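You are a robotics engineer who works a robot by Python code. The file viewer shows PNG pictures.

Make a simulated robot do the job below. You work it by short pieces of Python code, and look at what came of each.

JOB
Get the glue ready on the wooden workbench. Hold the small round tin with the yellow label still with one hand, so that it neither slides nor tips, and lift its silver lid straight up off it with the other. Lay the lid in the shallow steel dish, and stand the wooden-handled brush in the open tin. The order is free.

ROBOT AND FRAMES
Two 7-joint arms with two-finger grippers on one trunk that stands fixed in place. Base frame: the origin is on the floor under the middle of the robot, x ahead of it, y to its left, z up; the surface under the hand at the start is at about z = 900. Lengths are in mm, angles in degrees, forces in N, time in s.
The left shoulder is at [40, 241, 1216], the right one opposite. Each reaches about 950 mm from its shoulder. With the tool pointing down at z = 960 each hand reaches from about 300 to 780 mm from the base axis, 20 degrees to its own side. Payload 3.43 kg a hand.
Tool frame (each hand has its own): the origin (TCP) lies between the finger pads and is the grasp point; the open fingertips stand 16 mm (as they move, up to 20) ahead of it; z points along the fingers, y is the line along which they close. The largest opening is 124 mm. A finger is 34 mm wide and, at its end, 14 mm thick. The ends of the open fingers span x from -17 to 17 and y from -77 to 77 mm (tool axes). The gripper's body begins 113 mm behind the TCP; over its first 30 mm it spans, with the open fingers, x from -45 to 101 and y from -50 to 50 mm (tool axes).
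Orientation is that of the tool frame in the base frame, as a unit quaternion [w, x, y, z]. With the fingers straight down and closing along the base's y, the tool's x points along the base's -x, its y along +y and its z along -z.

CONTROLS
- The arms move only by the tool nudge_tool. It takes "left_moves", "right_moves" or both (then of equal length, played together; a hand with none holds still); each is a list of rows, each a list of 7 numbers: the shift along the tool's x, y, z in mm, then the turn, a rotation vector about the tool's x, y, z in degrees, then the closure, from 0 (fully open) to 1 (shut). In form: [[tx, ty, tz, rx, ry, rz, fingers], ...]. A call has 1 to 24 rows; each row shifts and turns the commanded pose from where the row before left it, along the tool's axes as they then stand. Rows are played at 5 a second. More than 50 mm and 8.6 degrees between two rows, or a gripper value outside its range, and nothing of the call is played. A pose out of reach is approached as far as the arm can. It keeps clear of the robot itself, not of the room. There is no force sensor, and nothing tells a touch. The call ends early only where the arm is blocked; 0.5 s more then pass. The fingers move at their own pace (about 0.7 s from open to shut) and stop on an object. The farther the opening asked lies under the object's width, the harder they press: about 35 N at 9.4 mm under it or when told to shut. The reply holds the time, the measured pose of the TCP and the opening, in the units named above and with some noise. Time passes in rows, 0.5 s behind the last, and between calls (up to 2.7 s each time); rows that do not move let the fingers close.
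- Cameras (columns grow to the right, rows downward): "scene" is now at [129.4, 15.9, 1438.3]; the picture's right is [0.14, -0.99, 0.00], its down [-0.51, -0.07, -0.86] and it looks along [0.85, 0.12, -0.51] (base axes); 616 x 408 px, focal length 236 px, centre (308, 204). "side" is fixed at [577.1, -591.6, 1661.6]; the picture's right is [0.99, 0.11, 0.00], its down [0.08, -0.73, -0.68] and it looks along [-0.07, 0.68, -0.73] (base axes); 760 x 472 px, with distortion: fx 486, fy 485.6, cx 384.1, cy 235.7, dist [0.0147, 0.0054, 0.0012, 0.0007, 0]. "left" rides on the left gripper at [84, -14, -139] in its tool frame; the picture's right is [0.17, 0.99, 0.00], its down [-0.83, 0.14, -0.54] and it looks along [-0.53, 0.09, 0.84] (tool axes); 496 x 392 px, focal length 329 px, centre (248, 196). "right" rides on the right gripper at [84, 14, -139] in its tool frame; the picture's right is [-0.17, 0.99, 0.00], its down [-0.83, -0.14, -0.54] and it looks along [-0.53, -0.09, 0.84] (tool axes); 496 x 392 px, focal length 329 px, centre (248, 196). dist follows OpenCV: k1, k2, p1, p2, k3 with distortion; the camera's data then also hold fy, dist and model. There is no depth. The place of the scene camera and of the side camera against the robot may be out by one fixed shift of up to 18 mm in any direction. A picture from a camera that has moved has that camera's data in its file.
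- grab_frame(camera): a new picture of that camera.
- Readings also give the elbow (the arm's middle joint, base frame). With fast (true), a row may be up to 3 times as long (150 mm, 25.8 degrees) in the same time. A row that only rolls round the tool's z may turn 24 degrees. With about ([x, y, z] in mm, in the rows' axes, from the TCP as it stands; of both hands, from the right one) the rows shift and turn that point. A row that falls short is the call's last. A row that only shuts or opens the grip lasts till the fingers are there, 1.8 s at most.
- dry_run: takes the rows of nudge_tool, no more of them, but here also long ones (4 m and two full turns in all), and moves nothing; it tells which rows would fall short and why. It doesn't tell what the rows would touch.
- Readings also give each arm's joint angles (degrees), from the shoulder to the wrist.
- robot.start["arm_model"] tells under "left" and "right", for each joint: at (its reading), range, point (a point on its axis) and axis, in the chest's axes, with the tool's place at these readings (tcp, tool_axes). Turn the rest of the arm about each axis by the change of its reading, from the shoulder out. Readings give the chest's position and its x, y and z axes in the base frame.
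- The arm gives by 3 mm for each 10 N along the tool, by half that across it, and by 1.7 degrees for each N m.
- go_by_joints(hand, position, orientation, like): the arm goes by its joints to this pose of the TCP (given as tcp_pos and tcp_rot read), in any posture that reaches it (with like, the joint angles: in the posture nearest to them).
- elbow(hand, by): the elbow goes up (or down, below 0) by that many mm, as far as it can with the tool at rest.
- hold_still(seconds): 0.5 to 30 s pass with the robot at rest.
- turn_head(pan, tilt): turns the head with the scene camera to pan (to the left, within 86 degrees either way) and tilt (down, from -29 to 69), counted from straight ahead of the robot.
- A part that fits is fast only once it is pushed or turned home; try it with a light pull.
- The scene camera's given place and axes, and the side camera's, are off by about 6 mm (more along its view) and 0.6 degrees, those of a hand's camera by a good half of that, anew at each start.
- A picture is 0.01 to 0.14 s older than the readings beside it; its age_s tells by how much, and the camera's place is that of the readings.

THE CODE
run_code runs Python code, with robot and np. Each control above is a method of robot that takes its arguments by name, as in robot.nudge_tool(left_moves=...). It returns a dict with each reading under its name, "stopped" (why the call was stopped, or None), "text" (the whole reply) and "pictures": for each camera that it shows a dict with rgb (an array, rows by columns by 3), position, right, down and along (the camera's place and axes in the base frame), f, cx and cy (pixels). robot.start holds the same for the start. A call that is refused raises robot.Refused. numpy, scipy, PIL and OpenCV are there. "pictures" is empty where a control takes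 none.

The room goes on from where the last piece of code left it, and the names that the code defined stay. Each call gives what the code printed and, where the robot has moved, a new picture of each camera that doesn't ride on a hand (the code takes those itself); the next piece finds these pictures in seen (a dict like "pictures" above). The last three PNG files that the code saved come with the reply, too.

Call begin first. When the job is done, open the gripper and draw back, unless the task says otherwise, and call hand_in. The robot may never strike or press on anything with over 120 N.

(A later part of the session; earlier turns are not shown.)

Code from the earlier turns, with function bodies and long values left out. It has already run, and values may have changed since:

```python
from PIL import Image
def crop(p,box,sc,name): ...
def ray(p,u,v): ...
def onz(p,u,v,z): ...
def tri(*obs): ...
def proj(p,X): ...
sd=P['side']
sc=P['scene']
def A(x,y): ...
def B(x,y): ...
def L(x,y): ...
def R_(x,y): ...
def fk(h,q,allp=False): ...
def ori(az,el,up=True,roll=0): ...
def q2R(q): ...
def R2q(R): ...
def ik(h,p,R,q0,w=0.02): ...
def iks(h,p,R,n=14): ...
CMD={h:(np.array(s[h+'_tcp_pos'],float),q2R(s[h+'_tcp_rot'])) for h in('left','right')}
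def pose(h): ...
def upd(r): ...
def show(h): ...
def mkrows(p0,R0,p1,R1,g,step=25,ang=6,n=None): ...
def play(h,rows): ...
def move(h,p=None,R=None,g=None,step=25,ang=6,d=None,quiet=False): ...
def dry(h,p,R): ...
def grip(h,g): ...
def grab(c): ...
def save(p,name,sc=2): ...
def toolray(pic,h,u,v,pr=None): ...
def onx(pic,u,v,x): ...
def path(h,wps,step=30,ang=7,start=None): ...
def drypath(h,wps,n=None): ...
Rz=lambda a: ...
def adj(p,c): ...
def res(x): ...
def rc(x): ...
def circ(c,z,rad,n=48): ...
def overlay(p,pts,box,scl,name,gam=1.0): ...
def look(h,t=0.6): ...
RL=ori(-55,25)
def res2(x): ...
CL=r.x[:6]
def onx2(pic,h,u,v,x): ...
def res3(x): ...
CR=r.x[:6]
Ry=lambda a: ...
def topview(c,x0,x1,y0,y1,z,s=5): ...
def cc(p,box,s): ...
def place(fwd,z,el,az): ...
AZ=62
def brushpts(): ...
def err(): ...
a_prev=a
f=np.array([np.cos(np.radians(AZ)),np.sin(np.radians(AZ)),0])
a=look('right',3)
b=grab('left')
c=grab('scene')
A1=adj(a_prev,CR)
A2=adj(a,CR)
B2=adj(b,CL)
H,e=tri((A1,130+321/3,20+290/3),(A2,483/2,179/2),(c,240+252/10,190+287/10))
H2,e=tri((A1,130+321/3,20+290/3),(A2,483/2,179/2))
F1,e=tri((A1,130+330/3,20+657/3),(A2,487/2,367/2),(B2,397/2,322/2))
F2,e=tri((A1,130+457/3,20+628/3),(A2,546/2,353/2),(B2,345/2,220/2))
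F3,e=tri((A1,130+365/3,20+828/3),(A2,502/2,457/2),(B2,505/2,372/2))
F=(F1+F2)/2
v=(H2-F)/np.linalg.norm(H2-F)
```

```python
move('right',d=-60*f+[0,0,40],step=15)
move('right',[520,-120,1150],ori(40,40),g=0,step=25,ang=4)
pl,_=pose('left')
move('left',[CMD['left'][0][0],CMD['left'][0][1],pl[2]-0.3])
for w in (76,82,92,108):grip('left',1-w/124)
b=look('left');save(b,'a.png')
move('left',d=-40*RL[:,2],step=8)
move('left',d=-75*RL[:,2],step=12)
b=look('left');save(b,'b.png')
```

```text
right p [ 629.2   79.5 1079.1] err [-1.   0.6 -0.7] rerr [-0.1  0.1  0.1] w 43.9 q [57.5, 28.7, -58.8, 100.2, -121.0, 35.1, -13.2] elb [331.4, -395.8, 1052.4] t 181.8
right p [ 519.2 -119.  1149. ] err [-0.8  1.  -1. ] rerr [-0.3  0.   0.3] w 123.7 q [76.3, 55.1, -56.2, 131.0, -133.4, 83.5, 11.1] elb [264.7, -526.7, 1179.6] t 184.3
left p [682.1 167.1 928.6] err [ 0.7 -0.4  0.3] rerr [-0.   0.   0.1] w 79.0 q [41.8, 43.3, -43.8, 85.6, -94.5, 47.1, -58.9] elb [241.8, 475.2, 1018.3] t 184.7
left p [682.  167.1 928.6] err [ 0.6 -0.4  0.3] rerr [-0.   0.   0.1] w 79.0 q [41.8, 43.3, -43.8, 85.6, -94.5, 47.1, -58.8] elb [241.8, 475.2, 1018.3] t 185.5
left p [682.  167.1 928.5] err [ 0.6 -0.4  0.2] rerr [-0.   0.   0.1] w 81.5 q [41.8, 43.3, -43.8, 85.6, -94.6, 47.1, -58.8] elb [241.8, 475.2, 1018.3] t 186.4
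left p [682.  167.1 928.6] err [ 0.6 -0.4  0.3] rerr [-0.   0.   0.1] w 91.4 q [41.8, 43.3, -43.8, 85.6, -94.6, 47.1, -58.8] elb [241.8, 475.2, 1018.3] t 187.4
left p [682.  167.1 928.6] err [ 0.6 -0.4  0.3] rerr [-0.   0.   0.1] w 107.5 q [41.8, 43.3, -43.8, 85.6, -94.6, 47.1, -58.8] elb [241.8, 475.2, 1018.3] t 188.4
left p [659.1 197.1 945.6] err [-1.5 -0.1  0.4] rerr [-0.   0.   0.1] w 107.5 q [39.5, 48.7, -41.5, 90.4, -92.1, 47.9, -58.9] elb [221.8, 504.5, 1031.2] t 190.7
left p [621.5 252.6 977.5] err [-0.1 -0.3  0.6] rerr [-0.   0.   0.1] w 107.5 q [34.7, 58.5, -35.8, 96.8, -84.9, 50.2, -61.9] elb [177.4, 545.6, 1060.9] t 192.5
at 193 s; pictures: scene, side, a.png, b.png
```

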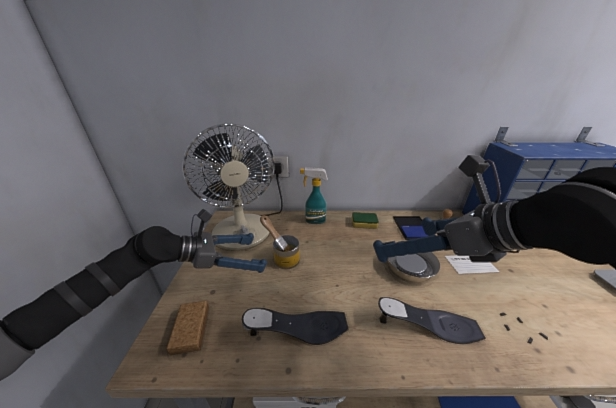

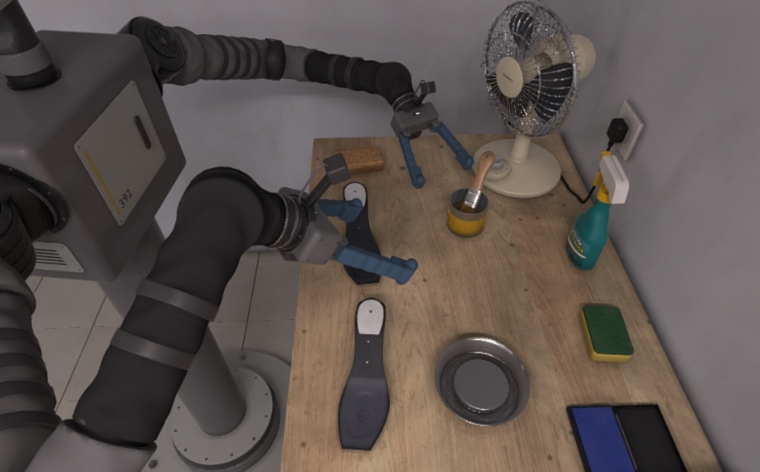

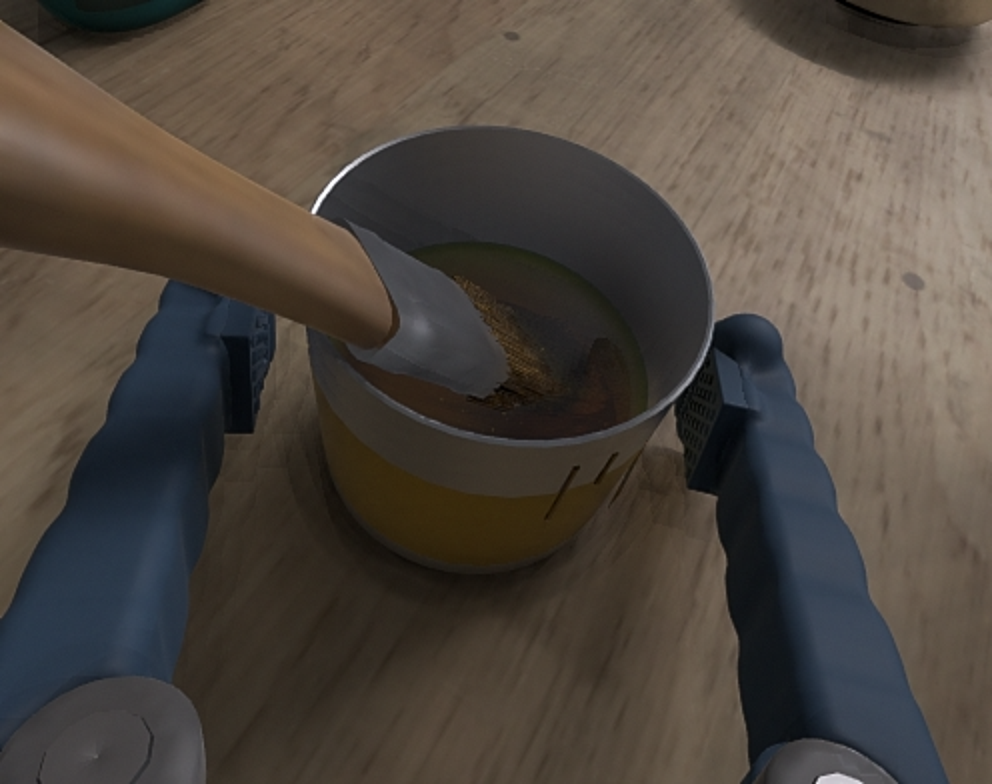

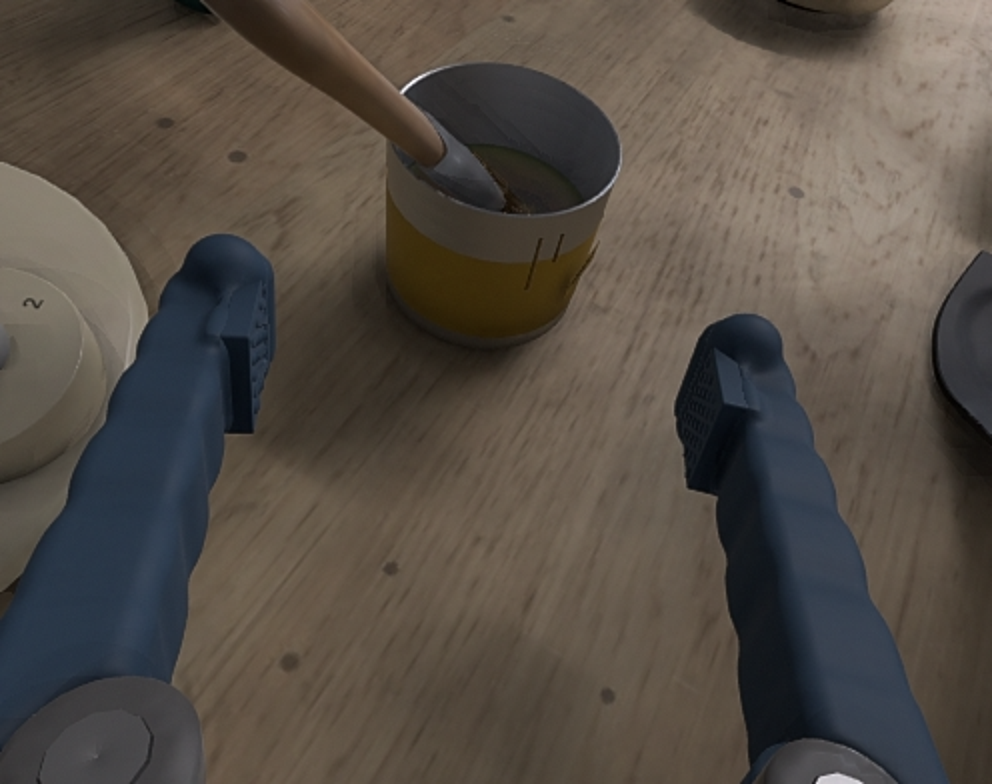

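```python
move('left',[560,270,1030],ori(-50,30),step=15)
move('left',[500,270,1130],ori(-35,45),g=0,step=25,ang=4)
move('right',[470,-130,1170],ori(30,55),step=25,ang=4)
d0=grab('side');upd(robot.hold_still(seconds=8));d1=grab('side')
Image.fromarray(np.hstack([cc(x,(290,100,690,472),2) for x in (sd,d1)])).save('a.png')
Image.fromarray(np.hstack([cc(x,(430,140,530,250),6) for x in (d0,d1)])).save('b.png')
c=grab('scene');Image.fromarray(np.vstack([cc(x,(150,150,600,370),2) for x in (sc,c)])).save('c.png')
```

```text
left p [ 558.5  271.4 1029.7] err [-1.5  1.4 -0.3] rerr [0.1 0.3 0.1] w 107.5 q [32.1, 73.4, -33.5, 114.3, -90.5, 45.2, -40.0] elb [128.2, 585.2, 1126.8] t 195.0
left p [ 499.   270.7 1130.9] err [-1.   0.7  0.9] rerr [ 0.2 -0.1  0.1] w 123.8 q [55.6, 75.7, -34.3, 129.9, -117.9, 81.6, -6.7] elb [144.5, 591.1, 1173.0] t 196.7
right p [ 468.5 -128.2 1169.4] err [-1.5  1.8 -0.6] rerr [-0.  -0.2  0.2] w 123.7 q [92.2, 49.6, -61.9, 131.0, -131.5, 109.0, 15.8] elb [297.5, -505.1, 1238.0] t 198.4
at 206 s; pictures: scene, side, a.png, b.png, c.png
```

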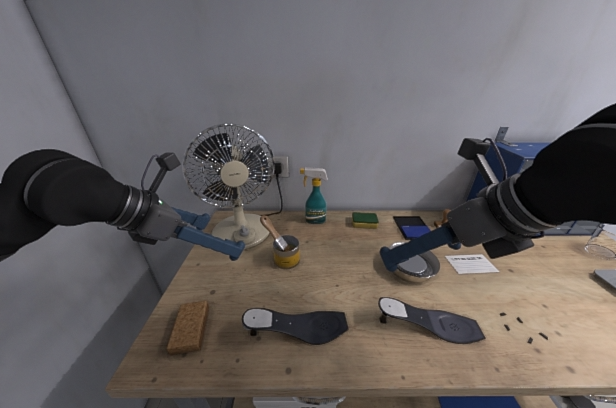

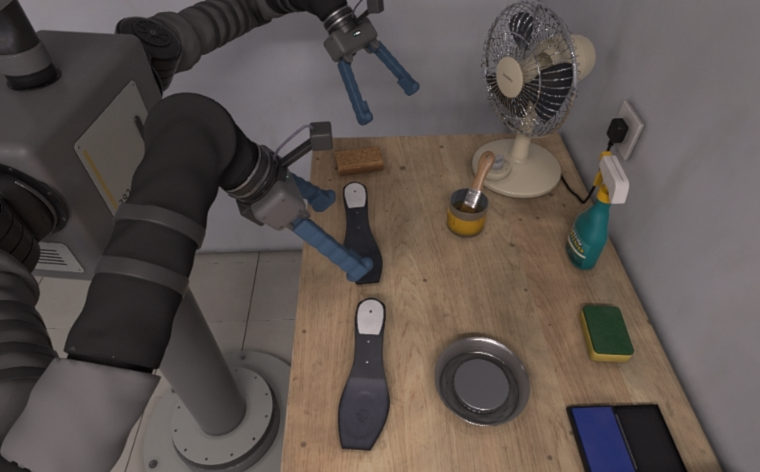

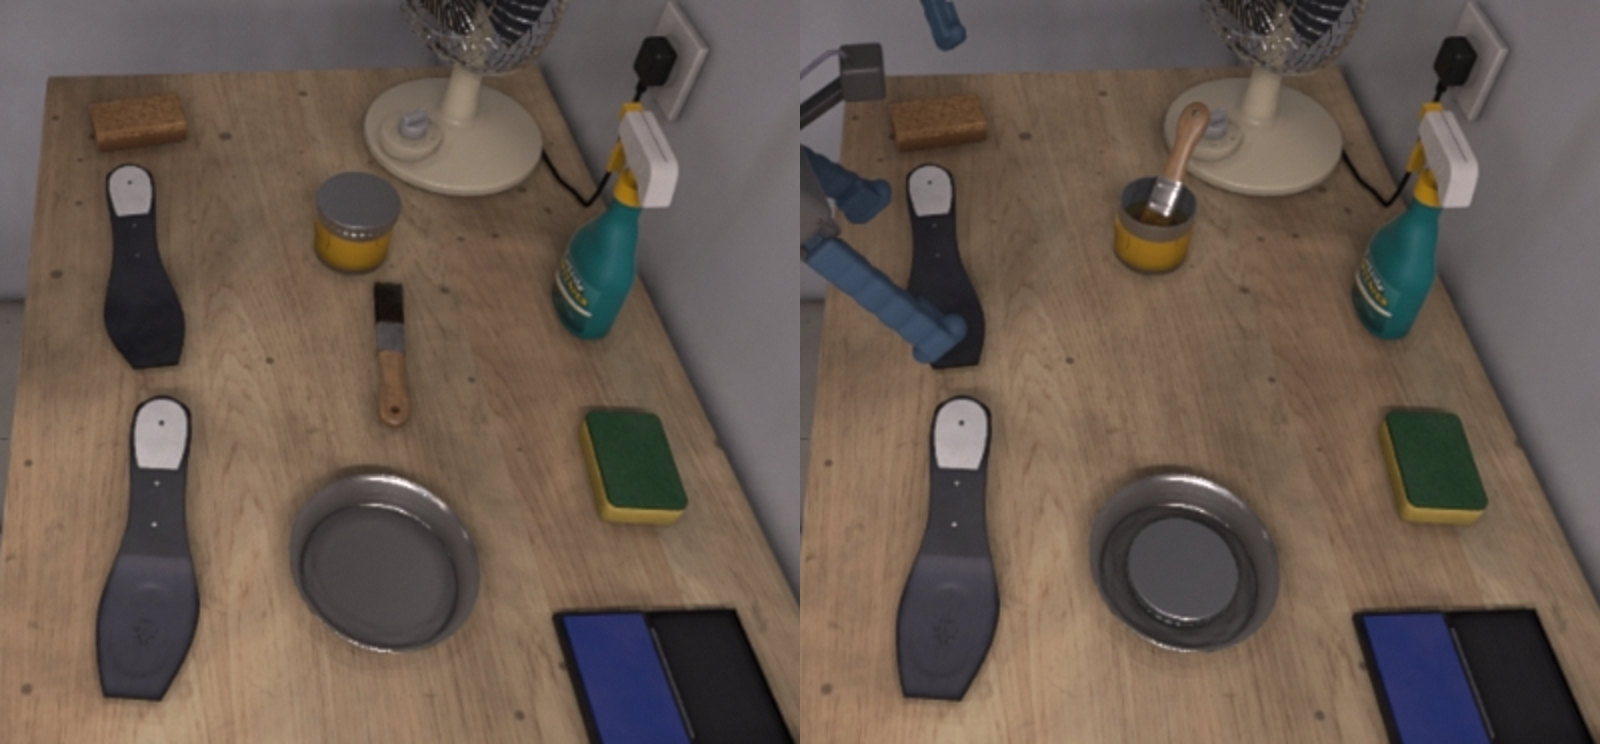

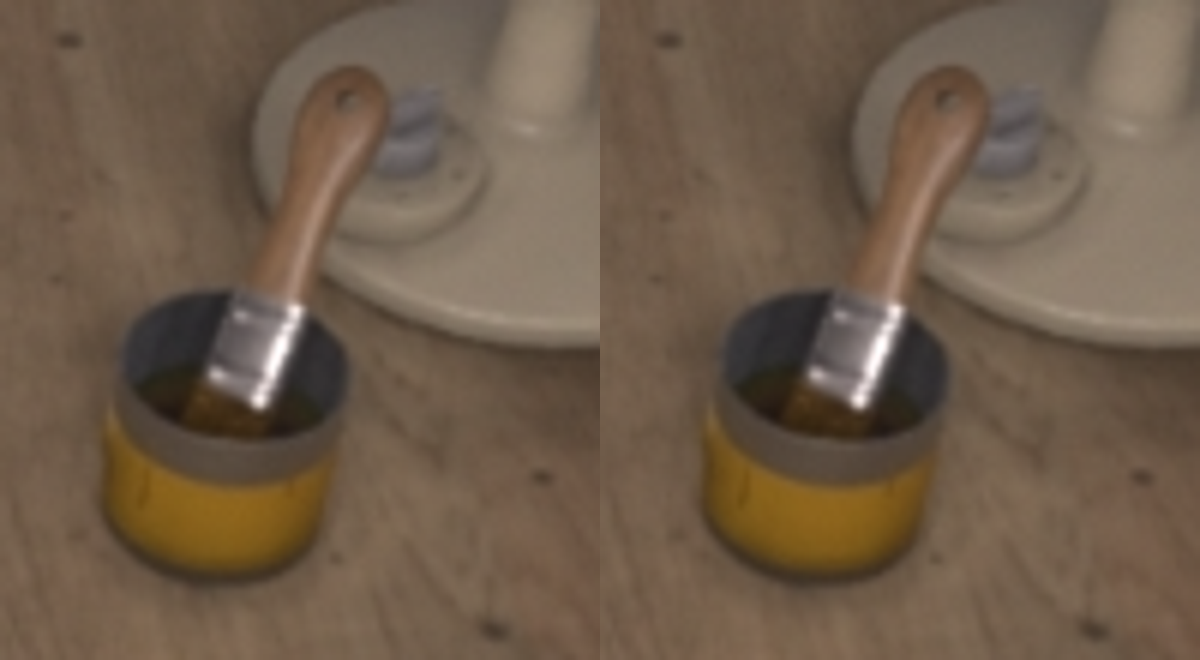

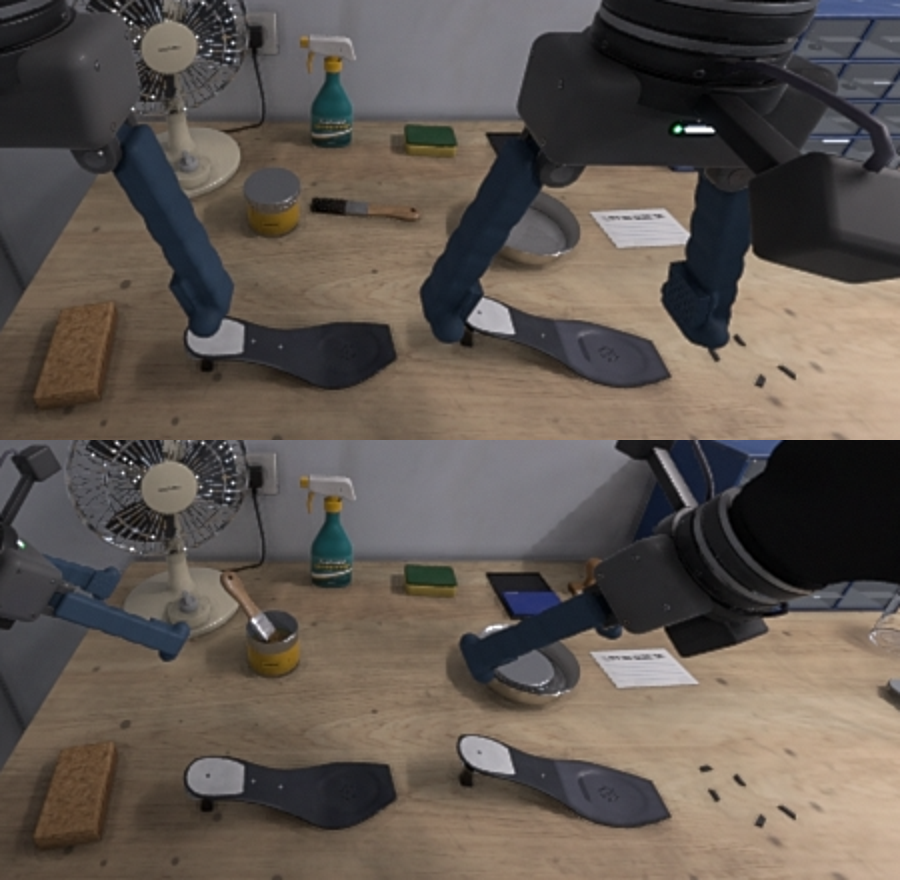

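Request:
hand_in()

```text
Handed in.
```

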